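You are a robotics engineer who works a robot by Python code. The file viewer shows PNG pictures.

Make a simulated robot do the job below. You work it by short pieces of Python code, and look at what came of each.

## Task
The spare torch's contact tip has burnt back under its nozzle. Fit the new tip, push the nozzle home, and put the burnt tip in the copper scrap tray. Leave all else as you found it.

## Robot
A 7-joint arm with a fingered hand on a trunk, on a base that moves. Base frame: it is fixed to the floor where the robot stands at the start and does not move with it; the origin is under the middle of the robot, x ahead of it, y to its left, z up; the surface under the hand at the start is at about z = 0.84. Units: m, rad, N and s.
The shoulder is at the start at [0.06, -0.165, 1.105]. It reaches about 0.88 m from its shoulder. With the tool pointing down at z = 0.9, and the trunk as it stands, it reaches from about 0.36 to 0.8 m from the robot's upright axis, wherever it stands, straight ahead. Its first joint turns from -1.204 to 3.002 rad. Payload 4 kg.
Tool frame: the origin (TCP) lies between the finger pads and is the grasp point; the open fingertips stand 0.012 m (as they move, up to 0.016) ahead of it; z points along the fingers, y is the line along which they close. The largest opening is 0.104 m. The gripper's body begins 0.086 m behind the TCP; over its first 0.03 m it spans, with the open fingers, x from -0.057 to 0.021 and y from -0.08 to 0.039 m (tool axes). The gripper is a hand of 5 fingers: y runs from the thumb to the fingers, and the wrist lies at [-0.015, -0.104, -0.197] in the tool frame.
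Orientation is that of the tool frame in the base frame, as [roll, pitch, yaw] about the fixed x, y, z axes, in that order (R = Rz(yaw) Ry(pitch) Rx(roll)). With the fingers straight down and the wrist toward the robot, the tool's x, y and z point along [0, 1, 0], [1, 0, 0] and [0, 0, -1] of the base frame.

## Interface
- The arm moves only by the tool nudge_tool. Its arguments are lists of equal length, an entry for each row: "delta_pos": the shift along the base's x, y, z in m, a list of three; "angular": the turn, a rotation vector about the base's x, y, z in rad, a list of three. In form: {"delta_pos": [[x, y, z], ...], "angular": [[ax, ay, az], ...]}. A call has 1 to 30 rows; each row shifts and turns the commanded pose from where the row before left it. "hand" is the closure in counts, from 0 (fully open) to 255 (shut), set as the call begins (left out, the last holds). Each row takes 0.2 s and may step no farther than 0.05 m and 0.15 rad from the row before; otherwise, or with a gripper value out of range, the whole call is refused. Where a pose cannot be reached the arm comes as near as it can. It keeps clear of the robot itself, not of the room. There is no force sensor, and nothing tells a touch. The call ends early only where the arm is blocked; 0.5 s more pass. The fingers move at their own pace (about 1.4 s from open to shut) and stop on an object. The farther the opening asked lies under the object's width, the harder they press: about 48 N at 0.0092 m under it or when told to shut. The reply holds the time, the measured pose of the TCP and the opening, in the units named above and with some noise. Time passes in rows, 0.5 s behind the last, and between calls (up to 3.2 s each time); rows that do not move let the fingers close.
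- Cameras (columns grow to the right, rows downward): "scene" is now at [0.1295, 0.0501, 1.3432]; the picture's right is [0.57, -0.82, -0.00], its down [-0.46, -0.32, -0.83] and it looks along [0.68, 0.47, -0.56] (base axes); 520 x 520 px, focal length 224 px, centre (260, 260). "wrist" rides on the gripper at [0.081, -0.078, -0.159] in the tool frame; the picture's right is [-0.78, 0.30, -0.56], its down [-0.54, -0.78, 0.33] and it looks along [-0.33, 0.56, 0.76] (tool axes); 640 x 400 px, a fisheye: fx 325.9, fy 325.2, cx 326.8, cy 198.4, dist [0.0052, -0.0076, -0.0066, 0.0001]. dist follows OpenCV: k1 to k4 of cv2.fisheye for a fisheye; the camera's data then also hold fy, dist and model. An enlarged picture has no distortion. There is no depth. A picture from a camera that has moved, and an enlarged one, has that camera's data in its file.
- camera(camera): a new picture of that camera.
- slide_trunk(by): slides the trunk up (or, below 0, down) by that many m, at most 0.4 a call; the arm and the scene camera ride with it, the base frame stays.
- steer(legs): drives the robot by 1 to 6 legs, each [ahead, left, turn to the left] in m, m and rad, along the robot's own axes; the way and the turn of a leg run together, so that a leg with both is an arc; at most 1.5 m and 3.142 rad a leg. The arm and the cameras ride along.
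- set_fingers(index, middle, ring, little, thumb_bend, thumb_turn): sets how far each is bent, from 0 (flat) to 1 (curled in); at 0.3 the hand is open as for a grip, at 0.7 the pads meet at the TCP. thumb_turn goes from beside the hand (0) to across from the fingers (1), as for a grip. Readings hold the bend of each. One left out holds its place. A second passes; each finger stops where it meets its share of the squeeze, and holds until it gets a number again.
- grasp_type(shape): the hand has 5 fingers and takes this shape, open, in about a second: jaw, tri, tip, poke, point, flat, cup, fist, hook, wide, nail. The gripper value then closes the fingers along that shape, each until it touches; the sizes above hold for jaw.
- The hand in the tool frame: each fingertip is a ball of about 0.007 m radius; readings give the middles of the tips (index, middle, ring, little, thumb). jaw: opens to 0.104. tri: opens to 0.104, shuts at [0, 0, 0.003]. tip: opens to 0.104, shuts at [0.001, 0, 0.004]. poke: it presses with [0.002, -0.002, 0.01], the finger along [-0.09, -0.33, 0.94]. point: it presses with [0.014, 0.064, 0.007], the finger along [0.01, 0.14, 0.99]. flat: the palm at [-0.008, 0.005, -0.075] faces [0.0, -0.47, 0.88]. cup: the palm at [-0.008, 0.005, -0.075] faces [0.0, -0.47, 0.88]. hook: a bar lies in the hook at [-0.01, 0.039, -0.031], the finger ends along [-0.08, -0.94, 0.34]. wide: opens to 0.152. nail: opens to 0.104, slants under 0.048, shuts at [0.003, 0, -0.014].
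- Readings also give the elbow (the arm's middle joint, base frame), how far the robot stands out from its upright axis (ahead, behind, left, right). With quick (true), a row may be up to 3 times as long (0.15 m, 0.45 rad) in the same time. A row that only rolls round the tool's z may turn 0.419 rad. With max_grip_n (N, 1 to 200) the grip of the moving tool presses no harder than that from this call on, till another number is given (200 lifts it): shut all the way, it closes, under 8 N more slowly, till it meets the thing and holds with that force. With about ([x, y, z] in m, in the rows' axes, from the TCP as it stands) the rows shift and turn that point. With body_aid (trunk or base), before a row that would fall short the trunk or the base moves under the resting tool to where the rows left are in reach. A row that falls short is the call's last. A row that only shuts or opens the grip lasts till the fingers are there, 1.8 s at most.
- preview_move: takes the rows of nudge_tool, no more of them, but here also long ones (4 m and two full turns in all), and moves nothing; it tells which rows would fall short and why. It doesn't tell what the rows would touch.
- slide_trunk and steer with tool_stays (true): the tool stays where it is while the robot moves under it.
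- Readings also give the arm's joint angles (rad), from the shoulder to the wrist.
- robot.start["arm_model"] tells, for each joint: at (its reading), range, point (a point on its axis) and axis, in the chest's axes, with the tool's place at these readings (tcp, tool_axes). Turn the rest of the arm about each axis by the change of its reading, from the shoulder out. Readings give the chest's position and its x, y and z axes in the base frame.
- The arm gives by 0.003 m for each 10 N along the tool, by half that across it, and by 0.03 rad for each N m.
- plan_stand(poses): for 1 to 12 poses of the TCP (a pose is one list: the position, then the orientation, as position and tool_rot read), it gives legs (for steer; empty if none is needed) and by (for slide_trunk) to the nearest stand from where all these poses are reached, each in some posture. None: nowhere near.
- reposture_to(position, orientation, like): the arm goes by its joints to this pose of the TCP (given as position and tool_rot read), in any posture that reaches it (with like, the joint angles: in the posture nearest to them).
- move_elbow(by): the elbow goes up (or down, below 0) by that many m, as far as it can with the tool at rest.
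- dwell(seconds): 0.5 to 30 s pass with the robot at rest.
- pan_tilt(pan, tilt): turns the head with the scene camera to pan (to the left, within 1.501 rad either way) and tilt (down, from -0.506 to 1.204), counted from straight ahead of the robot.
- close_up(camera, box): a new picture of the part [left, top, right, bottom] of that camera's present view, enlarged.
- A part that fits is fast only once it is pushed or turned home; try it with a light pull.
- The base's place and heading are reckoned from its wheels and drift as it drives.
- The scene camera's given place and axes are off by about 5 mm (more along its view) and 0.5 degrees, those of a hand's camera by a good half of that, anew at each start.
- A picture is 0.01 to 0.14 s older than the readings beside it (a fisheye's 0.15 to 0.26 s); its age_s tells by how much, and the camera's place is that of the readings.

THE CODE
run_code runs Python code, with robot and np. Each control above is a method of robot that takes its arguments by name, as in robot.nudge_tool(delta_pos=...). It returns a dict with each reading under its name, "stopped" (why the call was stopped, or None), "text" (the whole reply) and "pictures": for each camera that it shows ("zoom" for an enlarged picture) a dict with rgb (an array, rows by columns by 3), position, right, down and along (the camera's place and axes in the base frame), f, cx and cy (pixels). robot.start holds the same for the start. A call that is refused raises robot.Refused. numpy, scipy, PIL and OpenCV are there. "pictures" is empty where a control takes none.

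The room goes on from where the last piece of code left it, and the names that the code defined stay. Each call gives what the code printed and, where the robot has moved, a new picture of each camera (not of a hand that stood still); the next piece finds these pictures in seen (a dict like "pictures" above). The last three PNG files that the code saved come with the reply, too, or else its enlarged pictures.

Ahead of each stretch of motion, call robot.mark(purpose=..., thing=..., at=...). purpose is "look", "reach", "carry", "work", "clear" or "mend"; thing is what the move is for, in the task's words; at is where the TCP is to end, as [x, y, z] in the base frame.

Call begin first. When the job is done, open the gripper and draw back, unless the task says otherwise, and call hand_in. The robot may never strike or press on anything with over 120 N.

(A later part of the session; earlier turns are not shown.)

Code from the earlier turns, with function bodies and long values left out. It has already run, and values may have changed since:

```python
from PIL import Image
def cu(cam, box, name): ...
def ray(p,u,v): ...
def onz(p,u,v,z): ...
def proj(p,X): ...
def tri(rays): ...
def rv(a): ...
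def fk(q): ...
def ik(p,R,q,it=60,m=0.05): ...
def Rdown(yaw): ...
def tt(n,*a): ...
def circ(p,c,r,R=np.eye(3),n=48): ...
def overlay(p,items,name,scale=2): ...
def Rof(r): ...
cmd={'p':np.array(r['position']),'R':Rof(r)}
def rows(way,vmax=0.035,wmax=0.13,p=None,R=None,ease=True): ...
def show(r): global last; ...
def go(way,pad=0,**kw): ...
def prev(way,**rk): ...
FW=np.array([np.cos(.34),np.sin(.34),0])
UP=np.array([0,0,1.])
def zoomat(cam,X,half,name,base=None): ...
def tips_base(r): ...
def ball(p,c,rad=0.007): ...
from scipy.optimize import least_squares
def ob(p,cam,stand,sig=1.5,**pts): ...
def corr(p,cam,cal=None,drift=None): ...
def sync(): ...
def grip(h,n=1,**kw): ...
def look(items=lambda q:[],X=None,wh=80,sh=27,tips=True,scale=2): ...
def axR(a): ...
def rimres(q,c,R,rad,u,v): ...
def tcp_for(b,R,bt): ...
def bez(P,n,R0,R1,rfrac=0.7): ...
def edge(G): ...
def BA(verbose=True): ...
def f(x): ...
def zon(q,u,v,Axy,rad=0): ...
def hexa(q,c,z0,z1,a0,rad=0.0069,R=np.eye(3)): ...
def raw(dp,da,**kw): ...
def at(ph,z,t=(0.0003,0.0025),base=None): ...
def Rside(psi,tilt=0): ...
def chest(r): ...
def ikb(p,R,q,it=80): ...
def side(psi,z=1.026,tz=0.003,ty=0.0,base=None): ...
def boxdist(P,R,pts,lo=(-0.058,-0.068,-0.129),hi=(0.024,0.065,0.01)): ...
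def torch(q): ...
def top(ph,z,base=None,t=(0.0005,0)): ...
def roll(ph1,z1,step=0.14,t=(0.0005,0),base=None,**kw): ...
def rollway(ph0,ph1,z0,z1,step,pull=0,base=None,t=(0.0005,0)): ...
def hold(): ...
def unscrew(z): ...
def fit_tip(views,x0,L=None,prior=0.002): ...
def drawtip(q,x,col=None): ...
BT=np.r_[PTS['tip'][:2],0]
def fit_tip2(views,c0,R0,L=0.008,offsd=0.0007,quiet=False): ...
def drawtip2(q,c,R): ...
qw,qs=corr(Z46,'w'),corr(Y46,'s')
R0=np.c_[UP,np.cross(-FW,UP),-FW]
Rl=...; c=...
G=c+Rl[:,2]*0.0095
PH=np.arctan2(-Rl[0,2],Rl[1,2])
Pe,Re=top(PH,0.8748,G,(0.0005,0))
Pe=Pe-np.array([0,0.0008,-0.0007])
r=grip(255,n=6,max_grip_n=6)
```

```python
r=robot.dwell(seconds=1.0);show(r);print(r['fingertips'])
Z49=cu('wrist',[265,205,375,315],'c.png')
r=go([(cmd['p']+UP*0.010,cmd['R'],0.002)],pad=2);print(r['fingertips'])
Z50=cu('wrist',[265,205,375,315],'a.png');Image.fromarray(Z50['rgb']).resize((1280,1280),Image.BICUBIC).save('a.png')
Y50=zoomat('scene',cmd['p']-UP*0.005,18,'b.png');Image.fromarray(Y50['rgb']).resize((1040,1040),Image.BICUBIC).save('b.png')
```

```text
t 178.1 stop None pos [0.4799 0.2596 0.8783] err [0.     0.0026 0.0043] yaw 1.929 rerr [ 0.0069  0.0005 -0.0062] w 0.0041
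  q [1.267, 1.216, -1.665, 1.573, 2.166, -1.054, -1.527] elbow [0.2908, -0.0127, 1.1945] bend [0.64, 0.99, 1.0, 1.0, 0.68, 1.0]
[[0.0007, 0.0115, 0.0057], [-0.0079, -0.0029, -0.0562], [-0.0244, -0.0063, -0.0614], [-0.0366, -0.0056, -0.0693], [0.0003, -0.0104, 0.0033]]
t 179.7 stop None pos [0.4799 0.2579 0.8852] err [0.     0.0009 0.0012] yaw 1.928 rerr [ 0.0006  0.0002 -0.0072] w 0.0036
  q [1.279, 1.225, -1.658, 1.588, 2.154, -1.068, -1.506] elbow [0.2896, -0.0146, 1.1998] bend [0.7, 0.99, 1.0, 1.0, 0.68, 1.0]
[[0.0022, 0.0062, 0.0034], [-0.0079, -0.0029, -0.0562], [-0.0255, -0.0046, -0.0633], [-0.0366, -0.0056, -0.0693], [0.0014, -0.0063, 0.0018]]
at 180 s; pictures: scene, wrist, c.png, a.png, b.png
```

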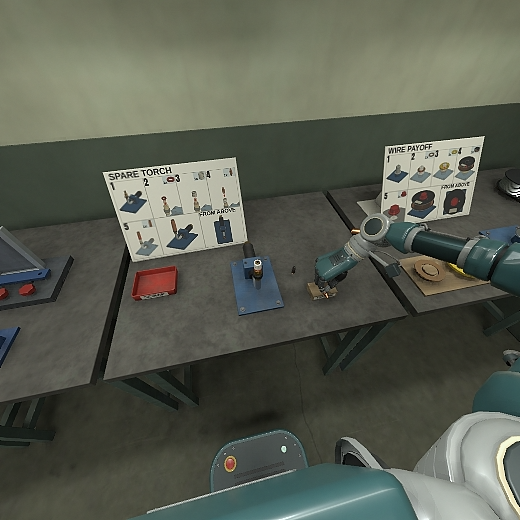

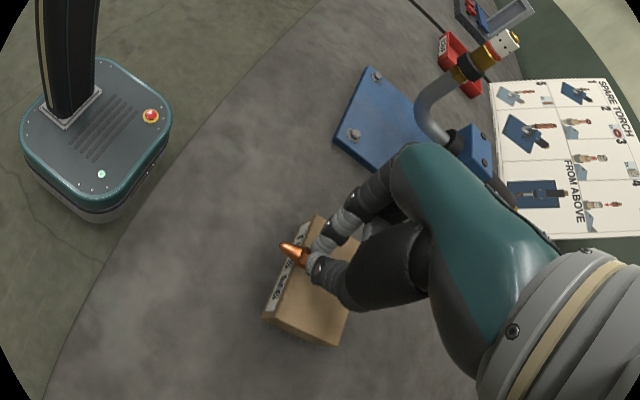

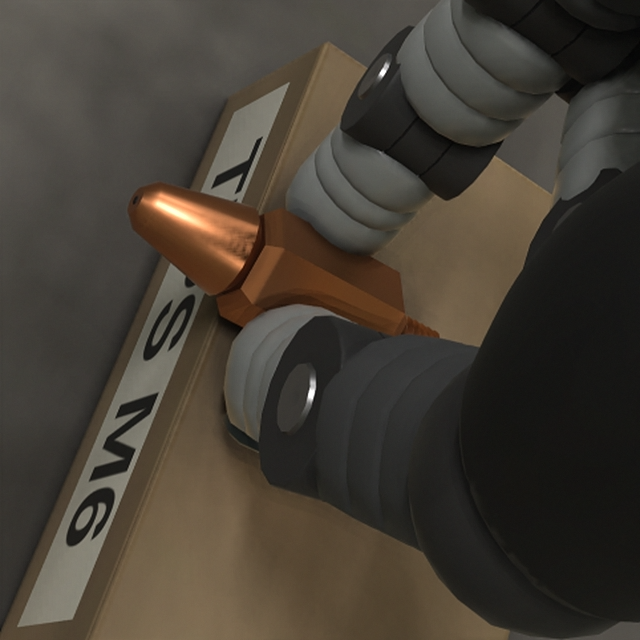

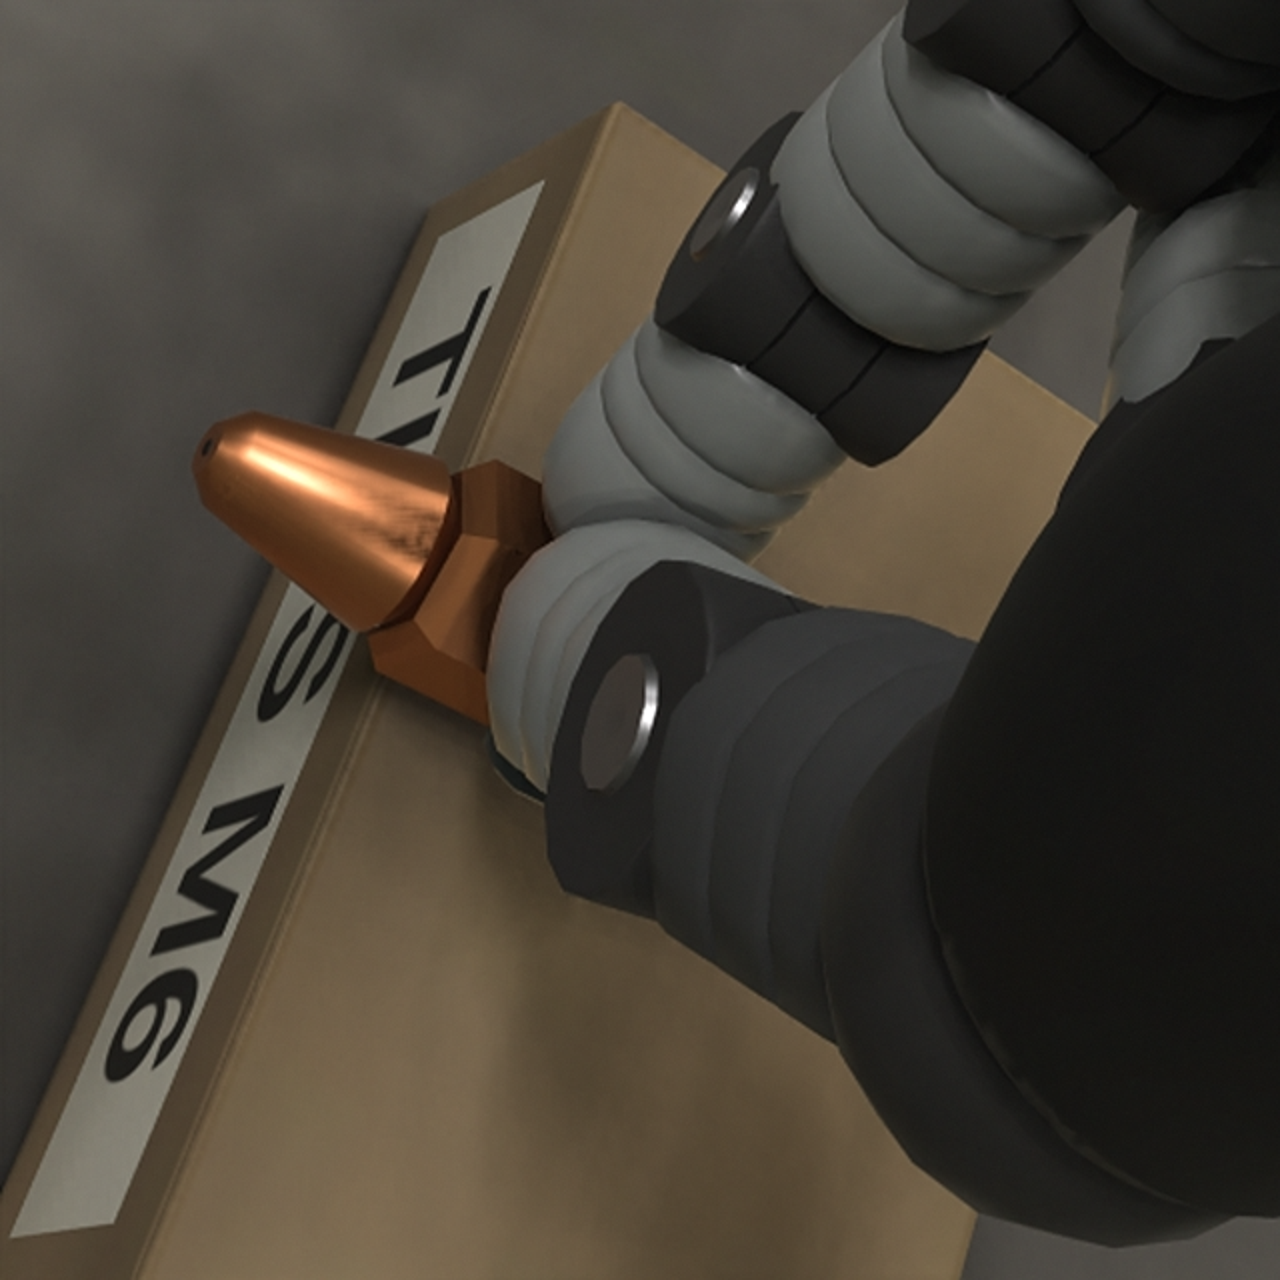

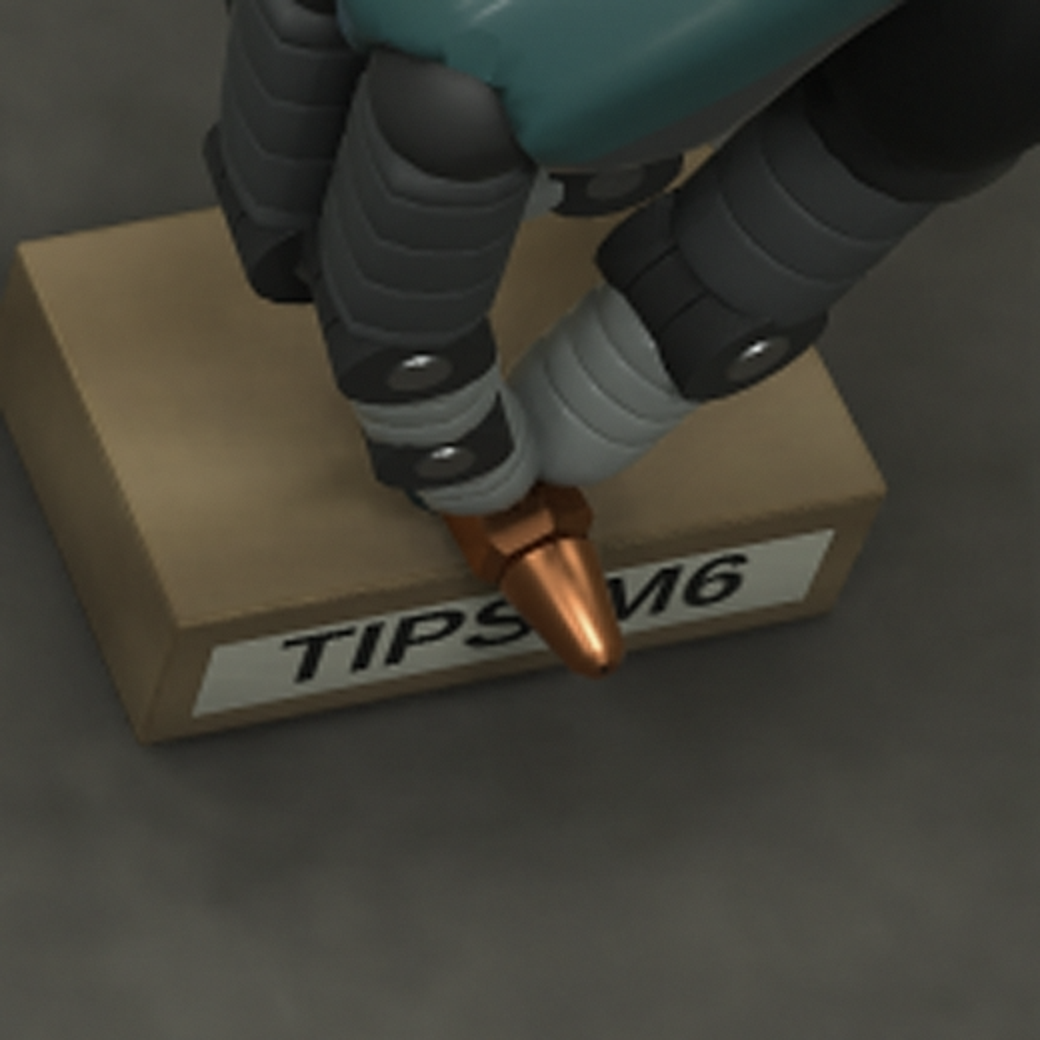

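```python
r=go([(cmd['p']+UP*0.012,cmd['R'],0.006)])
r=robot.grasp_type(shape='nail');print(r['fingertips'],r['bend'])
r=grip(194,n=3)
Z51,Y51=look(lambda q:drawtip2(q,c,Rl),X=G+UP*0.884,wh=70,sh=22)
```

```text
t 180.5 stop None pos [0.4799 0.2578 0.8957] err [ 0.      0.0008 -0.0003] yaw 1.928 rerr [ 0.0009 -0.0007 -0.0072] w 0.0008
  q [1.295, 1.237, -1.648, 1.602, 2.149, -1.087, -1.489] elbow [0.286, -0.015, 1.2029] bend [0.7, 1.0, 1.0, 1.0, 0.71, 1.0]
[[-0.0005, 0.0539, 0.0043], [-0.0093, -0.0041, -0.0501], [-0.0255, -0.0066, -0.0572], [-0.037, -0.0083, -0.0651], [-0.0003, -0.0568, 0.0026]] [0.33, 0.95, 0.96, 0.99, 0.35, 0.98]
t 183.8 stop None pos [0.4797 0.2577 0.8952] err [-0.0002  0.0007 -0.0008] yaw 1.928 rerr [ 0.0006  0.0002 -0.0072] w 0.0247
  q [1.295, 1.237, -1.648, 1.602, 2.149, -1.087, -1.489] elbow [0.286, -0.015, 1.2029] bend [0.71, 0.93, 0.95, 0.96, 0.5, 1.0]
  tips [[0.0023, 0.02, -0.0128], [-0.0088, -0.0045, -0.0469], [-0.0255, -0.0063, -0.0553], [-0.0364, -0.0078, -0.0611], [0.0025, -0.0211, -0.0149]]
at 184 s; pictures: scene, wrist, a.png, b.png
```

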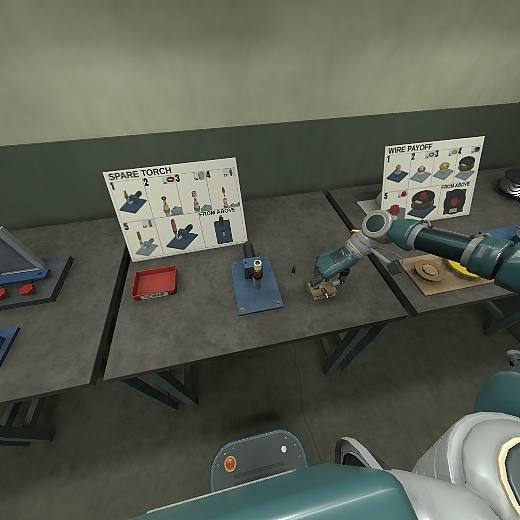

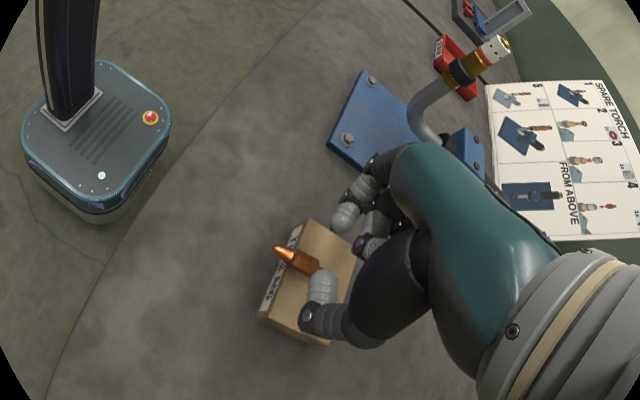

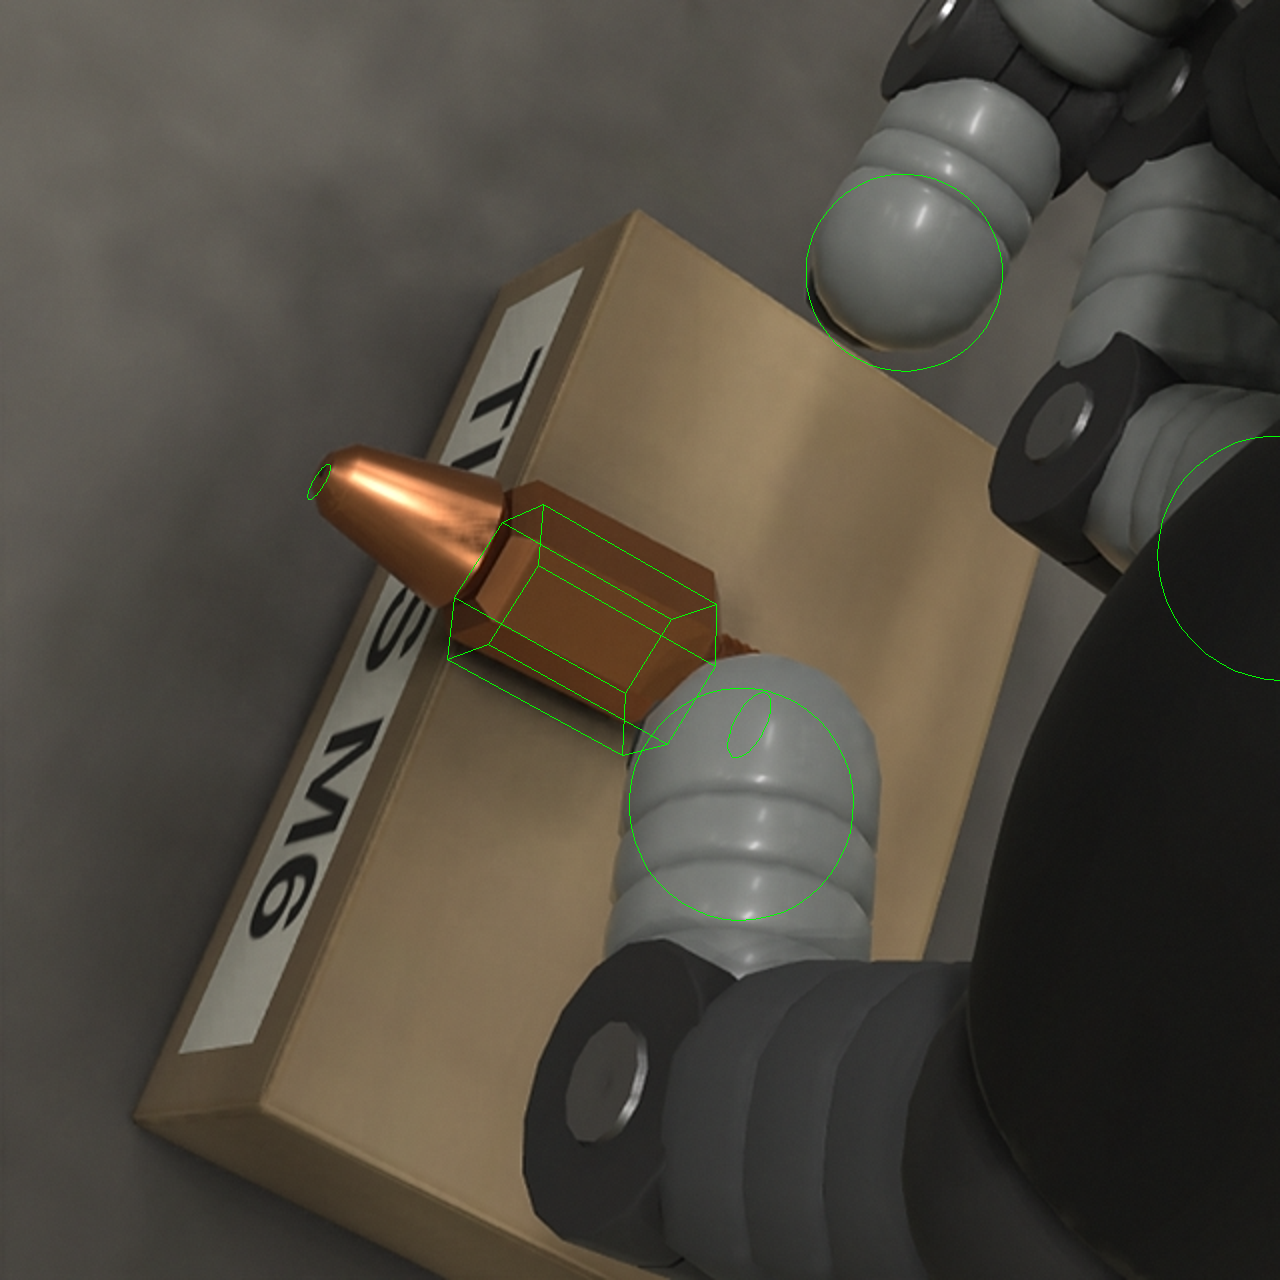

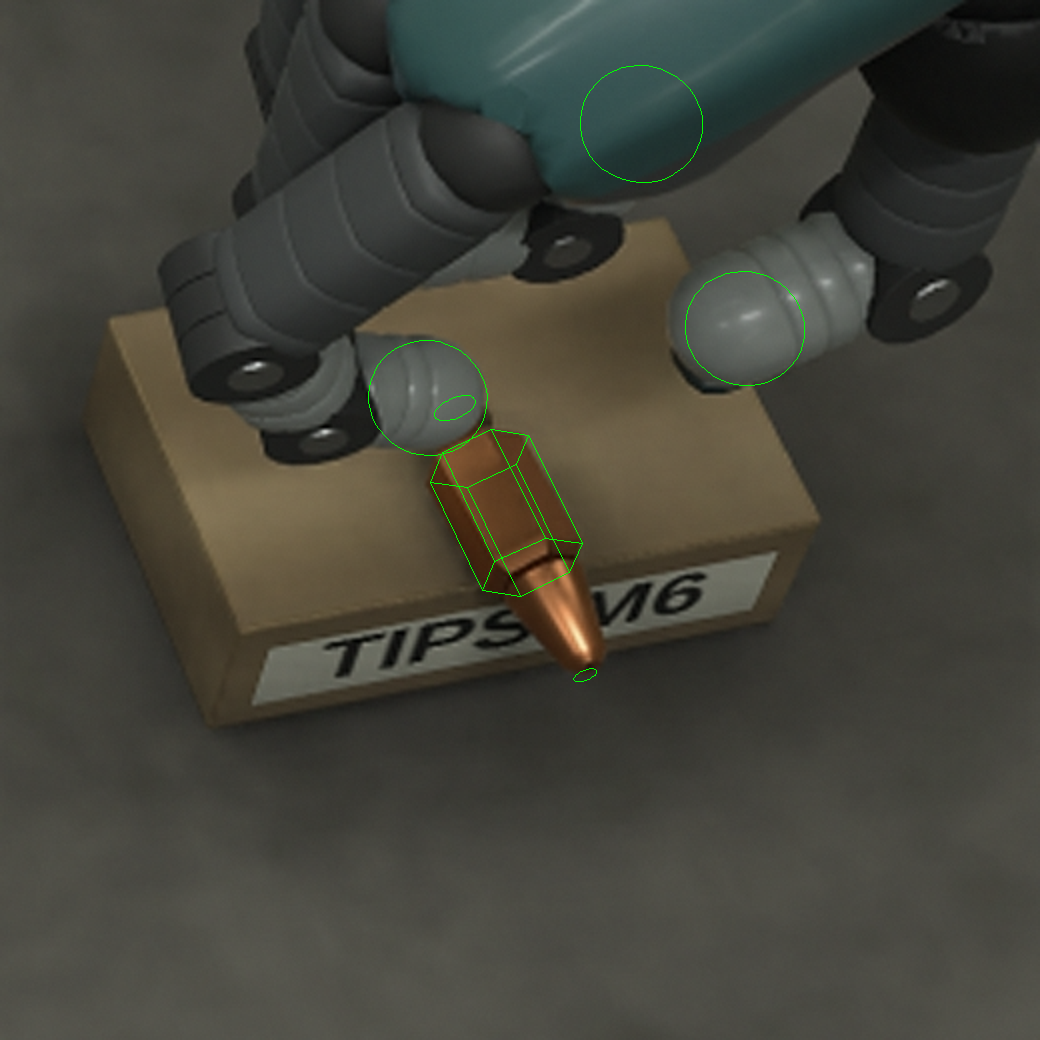

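```python
qw=corr(Z51,'w')
def planar(q,cs,c,R):
    def f(x):
        RR=rv(UP*x[2])@R;cc=c+[x[0],x[1],0];o=[]
        for k,tp,u,v in cs:
            a=k*np.pi/3;o+=list(proj(q,cc+RR@np.array([0.00693*np.cos(a),0.00693*np.sin(a),0.0168*tp]))-np.array([u,v])/2)
        return o
    s=least_squares(f,[0,0,0],x_scale=[.001,.001,.03]);print(s.x,np.round(s.fun,1));return c+[s.x[0],s.x[1],0],rv(UP*s.x[2])@R
c,Rl=planar(qw,[(1,1,539,480),(1,0,714,572),(-1,1,487,618),(-2,1,447,634),(-2,0,627,723)],c,Rl)
G=c+Rl[:,2]*0.009;G[2]=0
PH=np.arctan2(-Rl[0,2],Rl[1,2]);print(np.degrees(PH),G)
Pe,Re=top(PH,0.8585,G,(0.0026,-0.0005));Pe=Pe-np.array([0,0.0008,-0.0005])
r=go([(Pe+UP*0.02,Re,0.006),(Pe+UP*0.005,Re,0.005),(Pe,Re,0.0025)],pad=2);print(r['fingertips'])
Z52,Y52=look(lambda q:drawtip2(q,c,Rl),X=G+UP*0.873,wh=55,sh=18,tips=False)
```

```text
[-0.0017  0.0019  0.0371] [ 0.2 -1.1 -0.3 -0.4  1.   0.7  0.2  0.3 -1.1  0.6]
113.02874706027778 [0.4783 0.2593 0.    ]
t 185.9 stop None pos [0.48   0.262  0.8591] err [-0.0005  0.002   0.0001] yaw 1.974 rerr [0.0033 0.0014 0.0017] w 0.0249
  q [1.25, 1.18, -1.688, 1.532, 2.175, -1.051, -1.59] elbow [0.3007, -0.0039, 1.192] bend [0.71, 0.93, 0.95, 0.96, 0.5, 1.0]
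[[0.0023, 0.02, -0.0128], [-0.0088, -0.0045, -0.0469], [-0.0255, -0.0063, -0.0553], [-0.0364, -0.0078, -0.0611], [0.0024, -0.0205, -0.0154]]
at 186 s; pictures: scene, wrist, a.png, b.png
```

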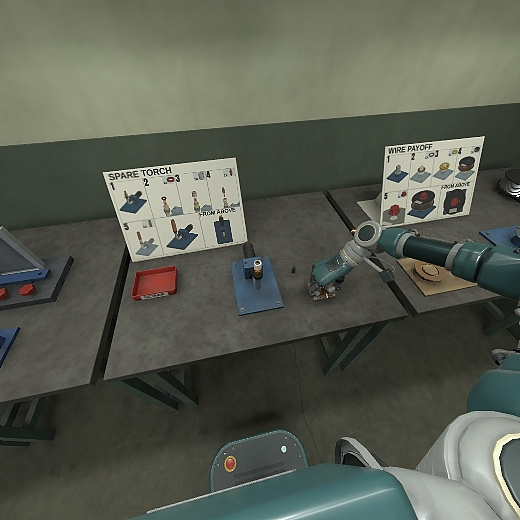

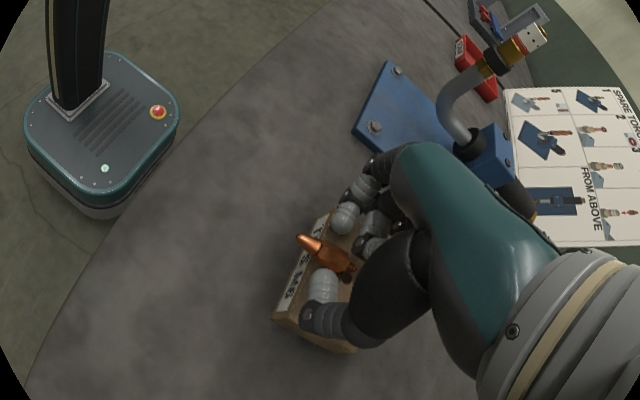

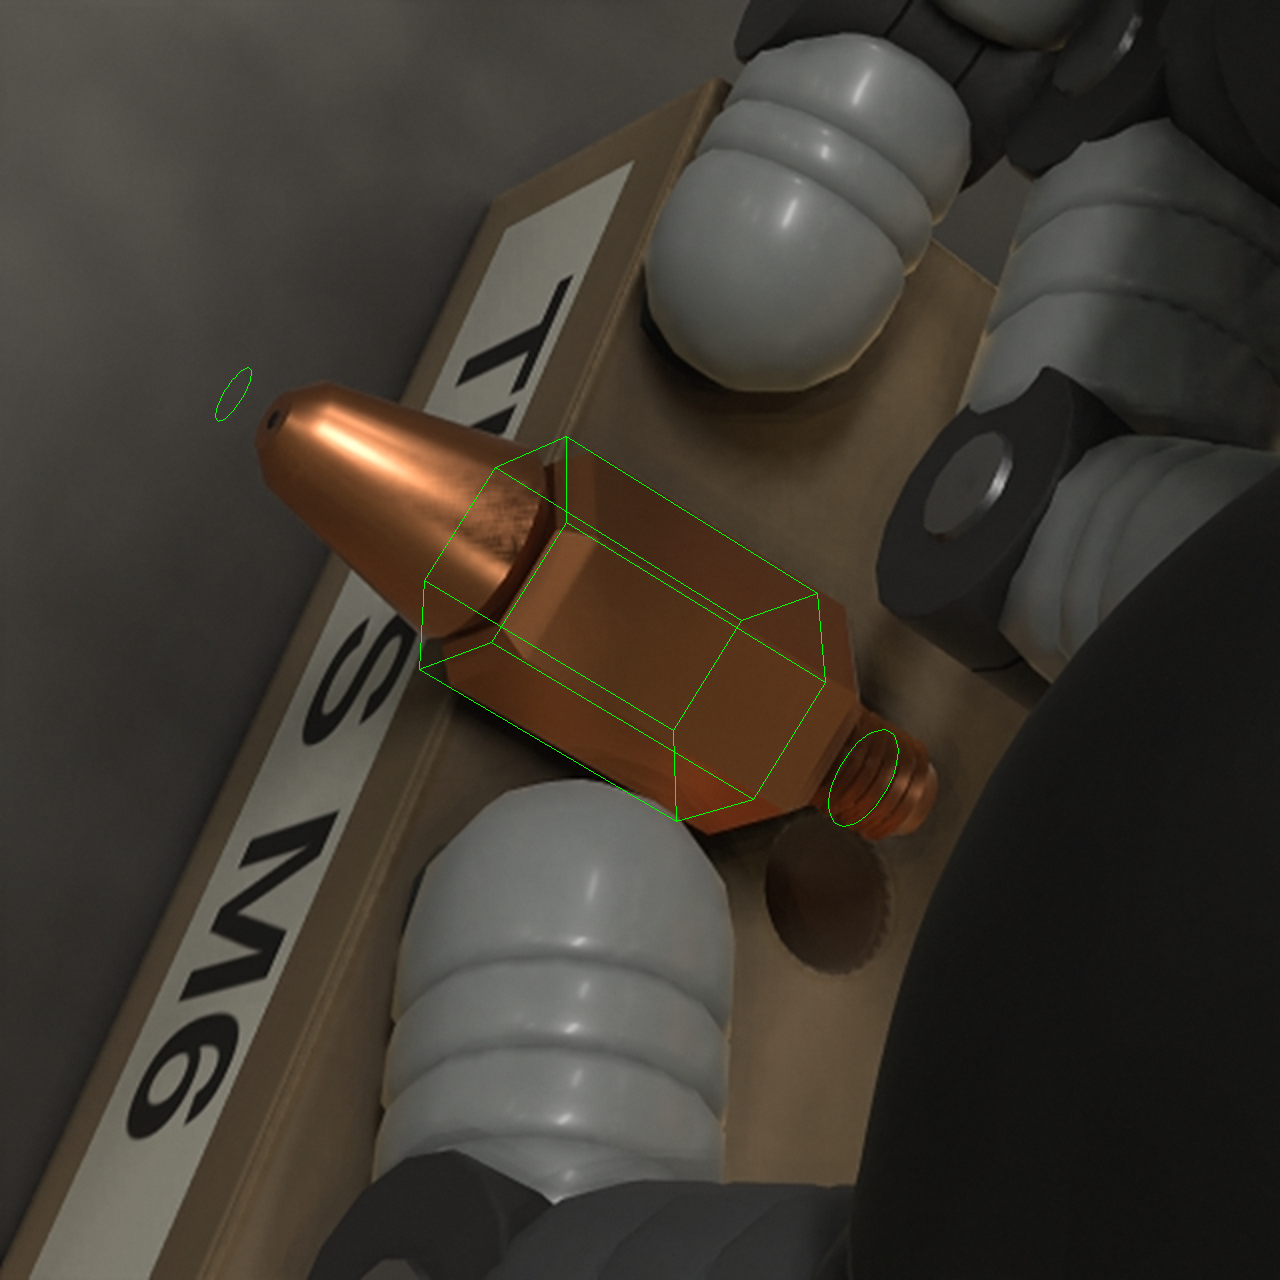

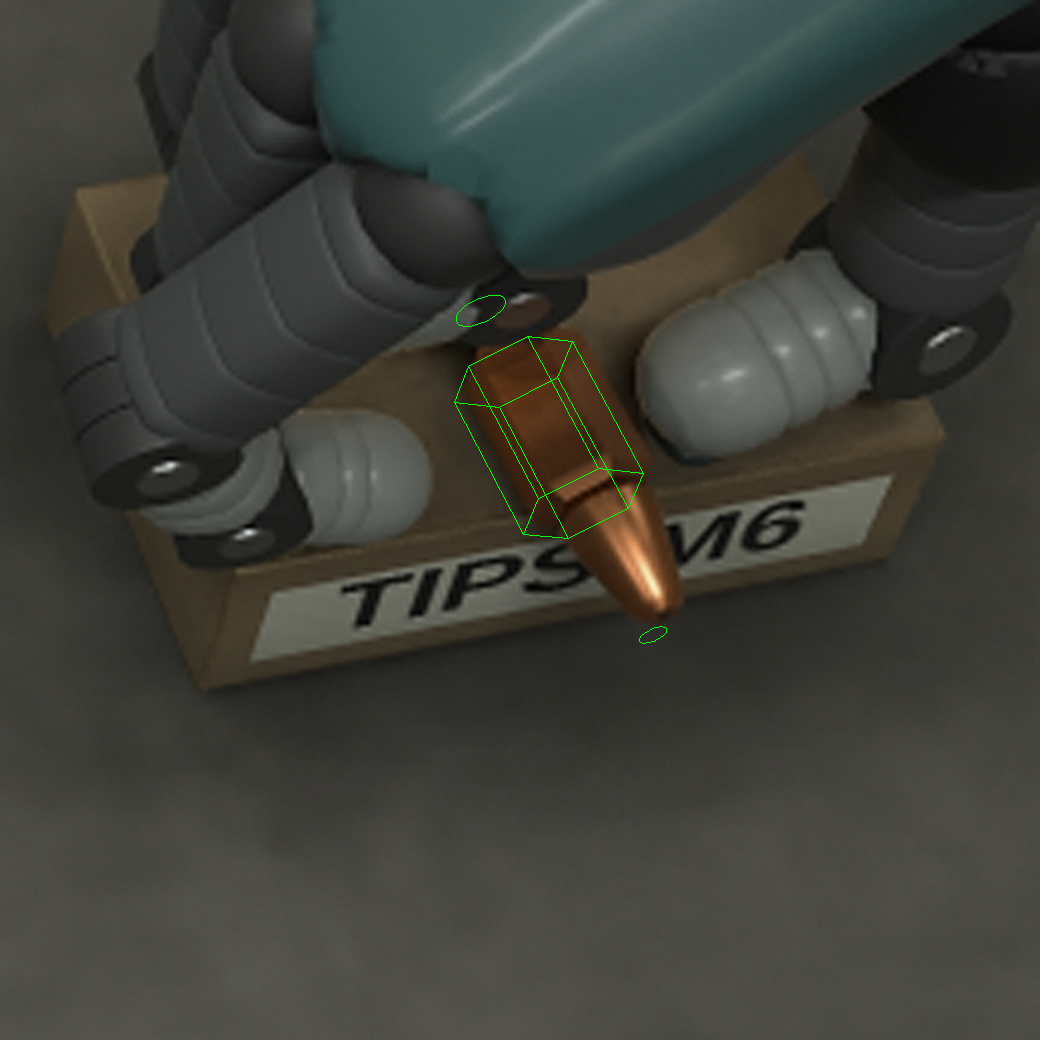

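```python
import inspect
pw,ps=look(lambda q: drawtip2(q,c,Rl),X=np.array([G[0],G[1],0.871]),wh=80,sh=27)
```

```text
at 186 s; pictures: a.png, b.png
```

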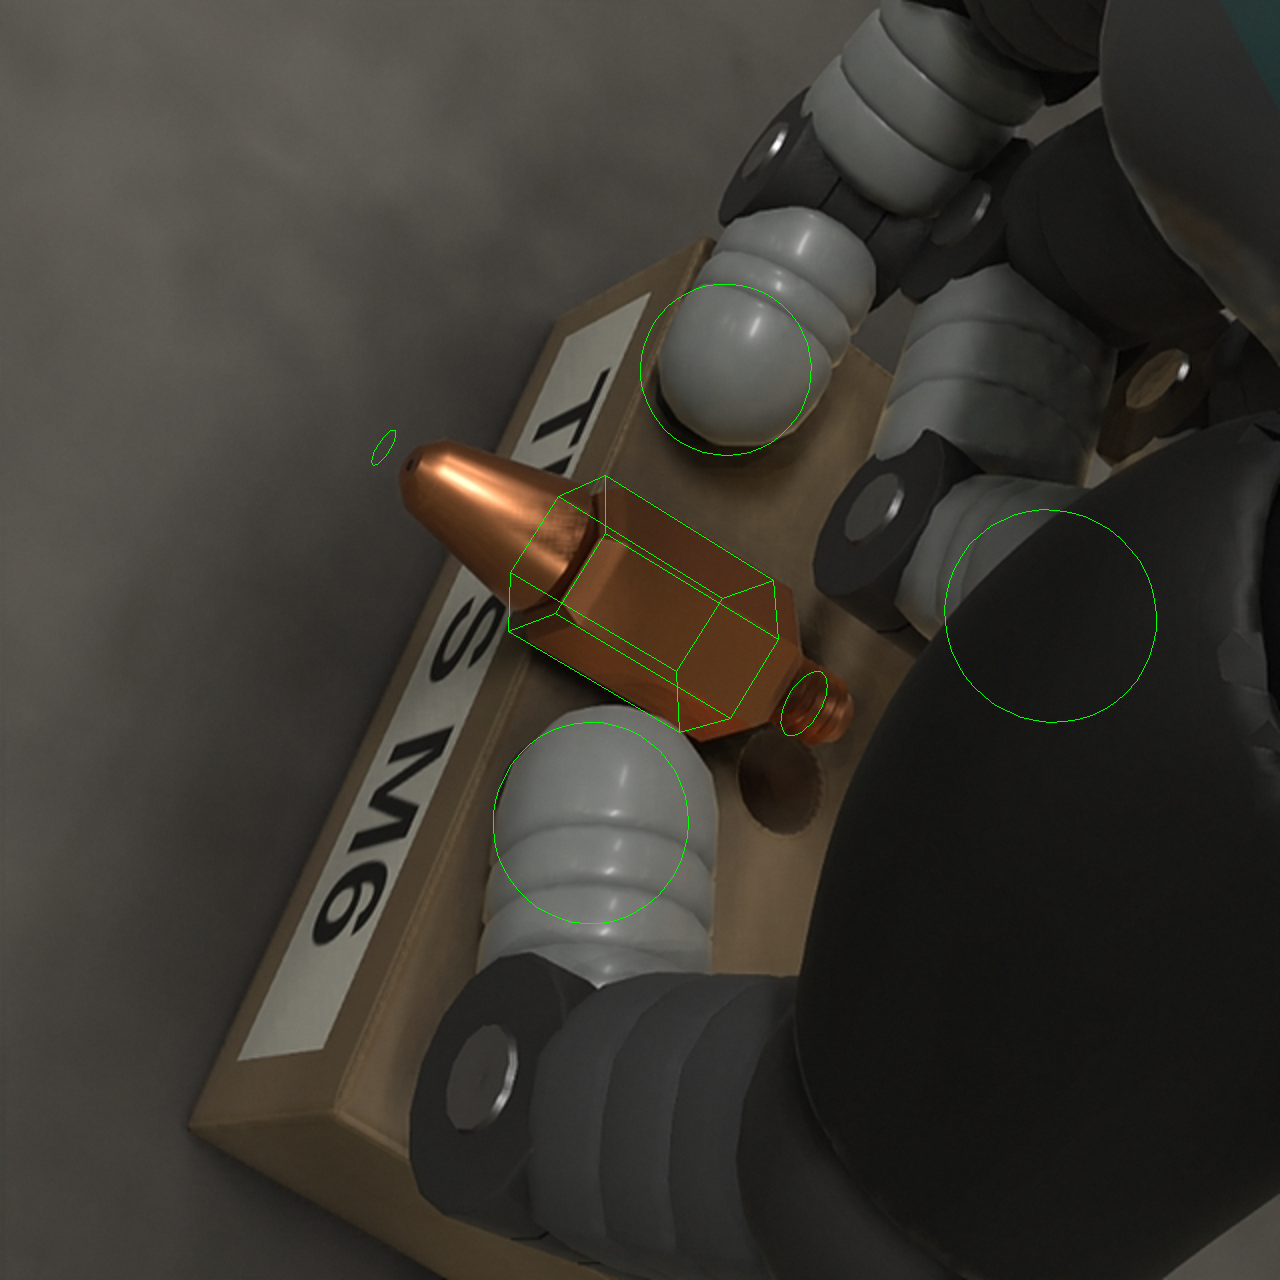

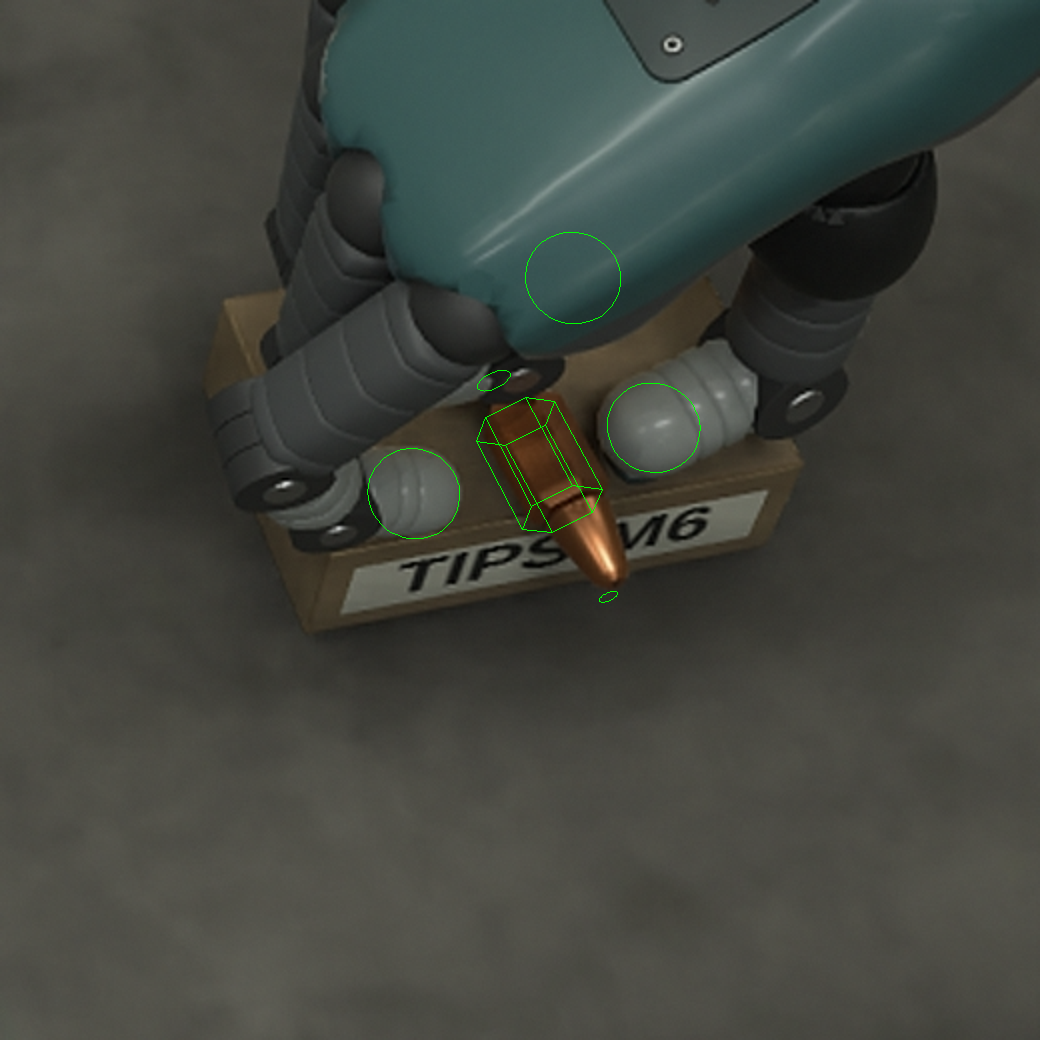

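```python
R=cmd['R'].copy()
p1=cmd['p']+R@np.array([-0.0018,-0.0014,0])
p2=p1+UP*-0.0022
robot.mark(purpose='mend',thing='new tip',at=[float(x) for x in p2])
r=go([(p1,R),(p2,R)],pad=1)
print(r['fingertips'])
pw,ps=look(lambda q: [],X=np.array([G[0],G[1],0.871]),wh=80,sh=27)
```

```text
t 186.6 stop None pos [0.4822 0.262  0.8576] err [-0.0005  0.0026  0.0008] yaw 1.972 rerr [ 0.0033  0.0014 -0.0003] w 0.0249
  q [1.246, 1.175, -1.686, 1.517, 2.18, -1.056, -1.597] elbow [0.3025, -0.0015, 1.1861] bend [0.71, 0.93, 0.95, 0.96, 0.5, 1.0]
[[0.0017, 0.0204, -0.0141], [-0.0088, -0.0045, -0.0469], [-0.0255, -0.0063, -0.0553], [-0.0364, -0.0078, -0.0611], [0.0024, -0.0205, -0.0154]]
at 187 s; pictures: scene, wrist, a.png, b.png
```

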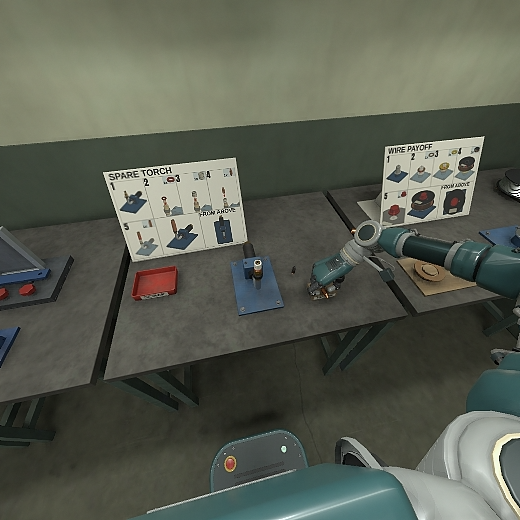

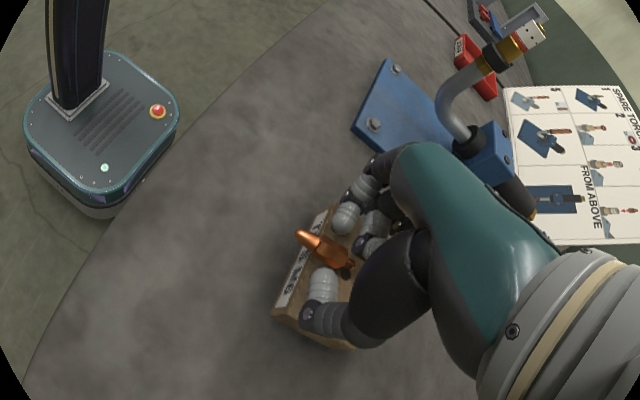

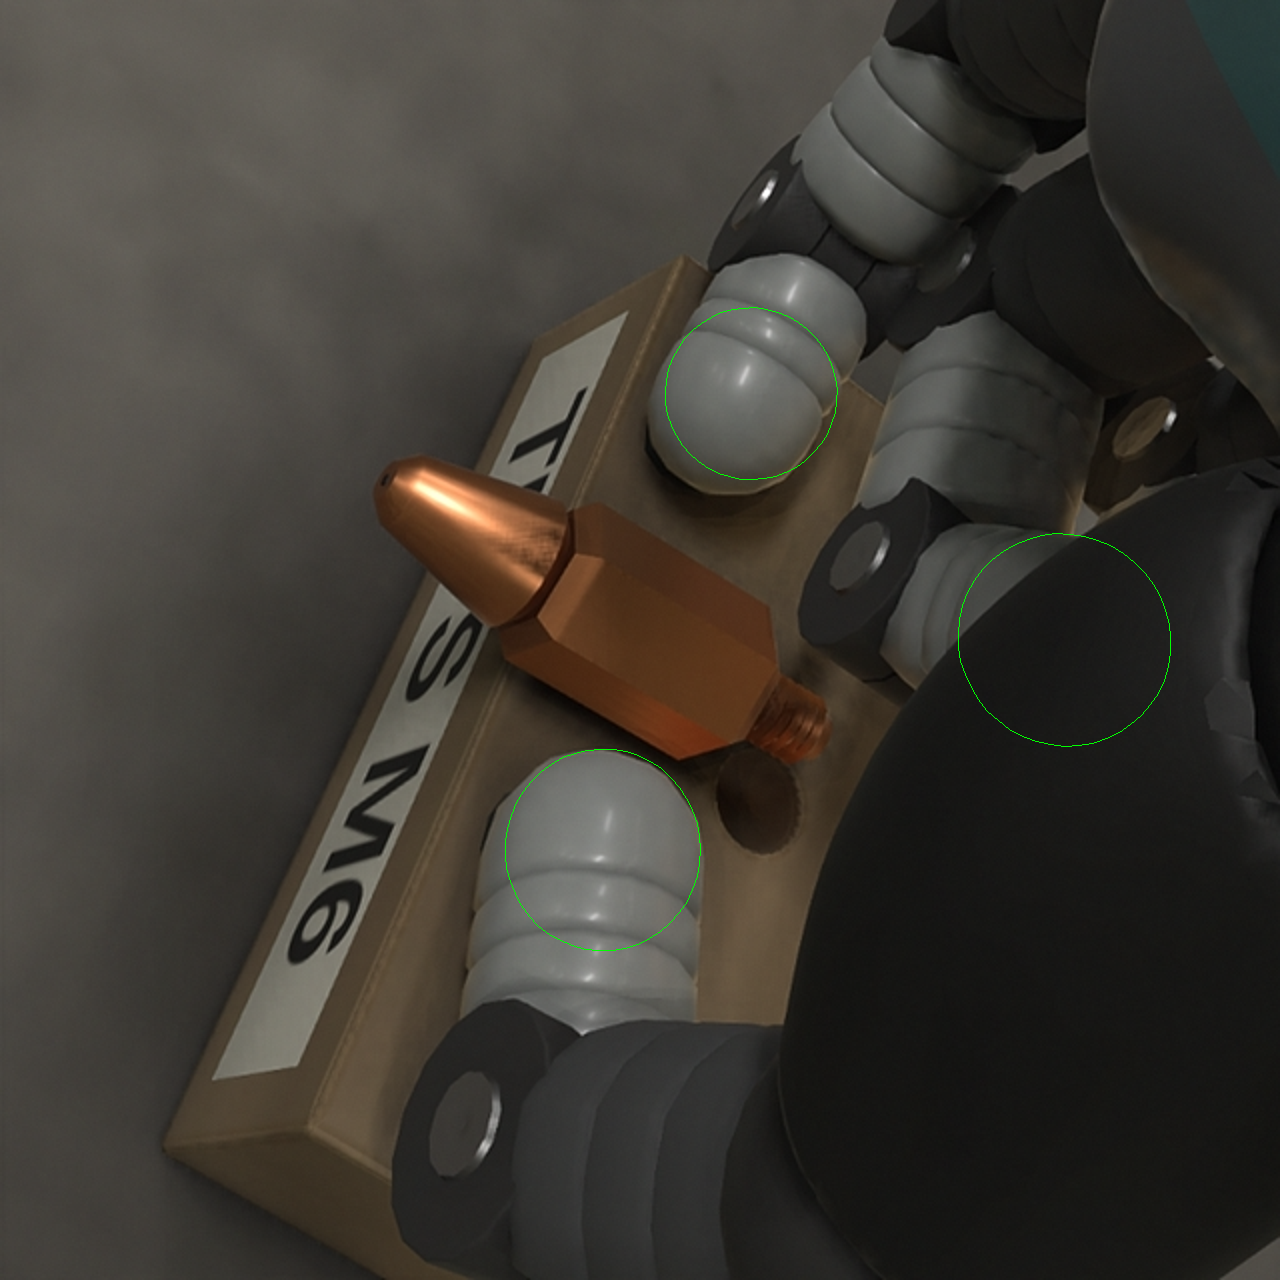

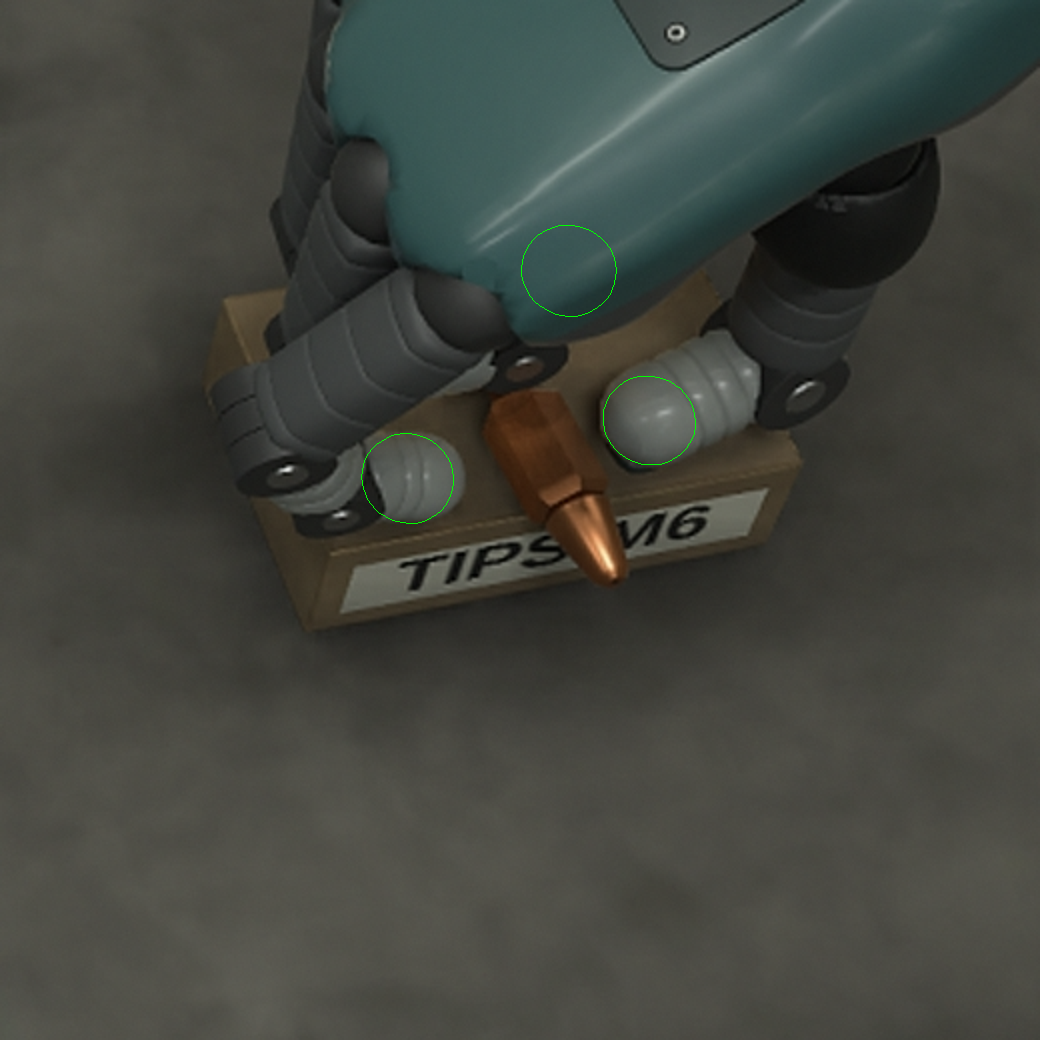

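```python
r=go([(cmd['p']+UP*-0.0013,cmd['R'])]);print(r['fingertips'])
r=grip(255,n=4,max_grip_n=5)
pw,ps=look(lambda q: [],X=np.array([G[0],G[1],0.871]),wh=80,sh=27,tips=False)
```

```text
t 187.1 stop None pos [0.4823 0.2619 0.8573] err [-0.0004  0.0025  0.0018] yaw 1.972 rerr [ 0.0051  0.0022 -0.0003] w 0.0252
  q [1.244, 1.173, -1.684, 1.513, 2.18, -1.056, -1.6] elbow [0.3025, -0.0015, 1.1861] bend [0.71, 0.93, 0.95, 0.96, 0.5, 1.0]
[[0.0017, 0.0204, -0.0141], [-0.0088, -0.0045, -0.0469], [-0.0255, -0.0063, -0.0553], [-0.0364, -0.0078, -0.0611], [0.0024, -0.0205, -0.0154]]
t 188.6 stop None pos [0.4837 0.26   0.8574] err [0.001  0.0006 0.0019] yaw 1.972 rerr [ 0.0033  0.0014 -0.0003] w 0.0109
  q [1.244, 1.173, -1.684, 1.513, 2.18, -1.056, -1.6] elbow [0.3026, -0.0033, 1.1896] bend [0.75, 0.95, 0.97, 0.98, 0.5, 1.0]
  tips [[0.0027, 0.011, -0.0151], [-0.0087, -0.0031, -0.0498], [-0.0249, -0.0069, -0.0575], [-0.0362, -0.008, -0.0638], [0.0025, -0.014, -0.0157]]
at 189 s; pictures: scene, wrist, a.png, b.png
```

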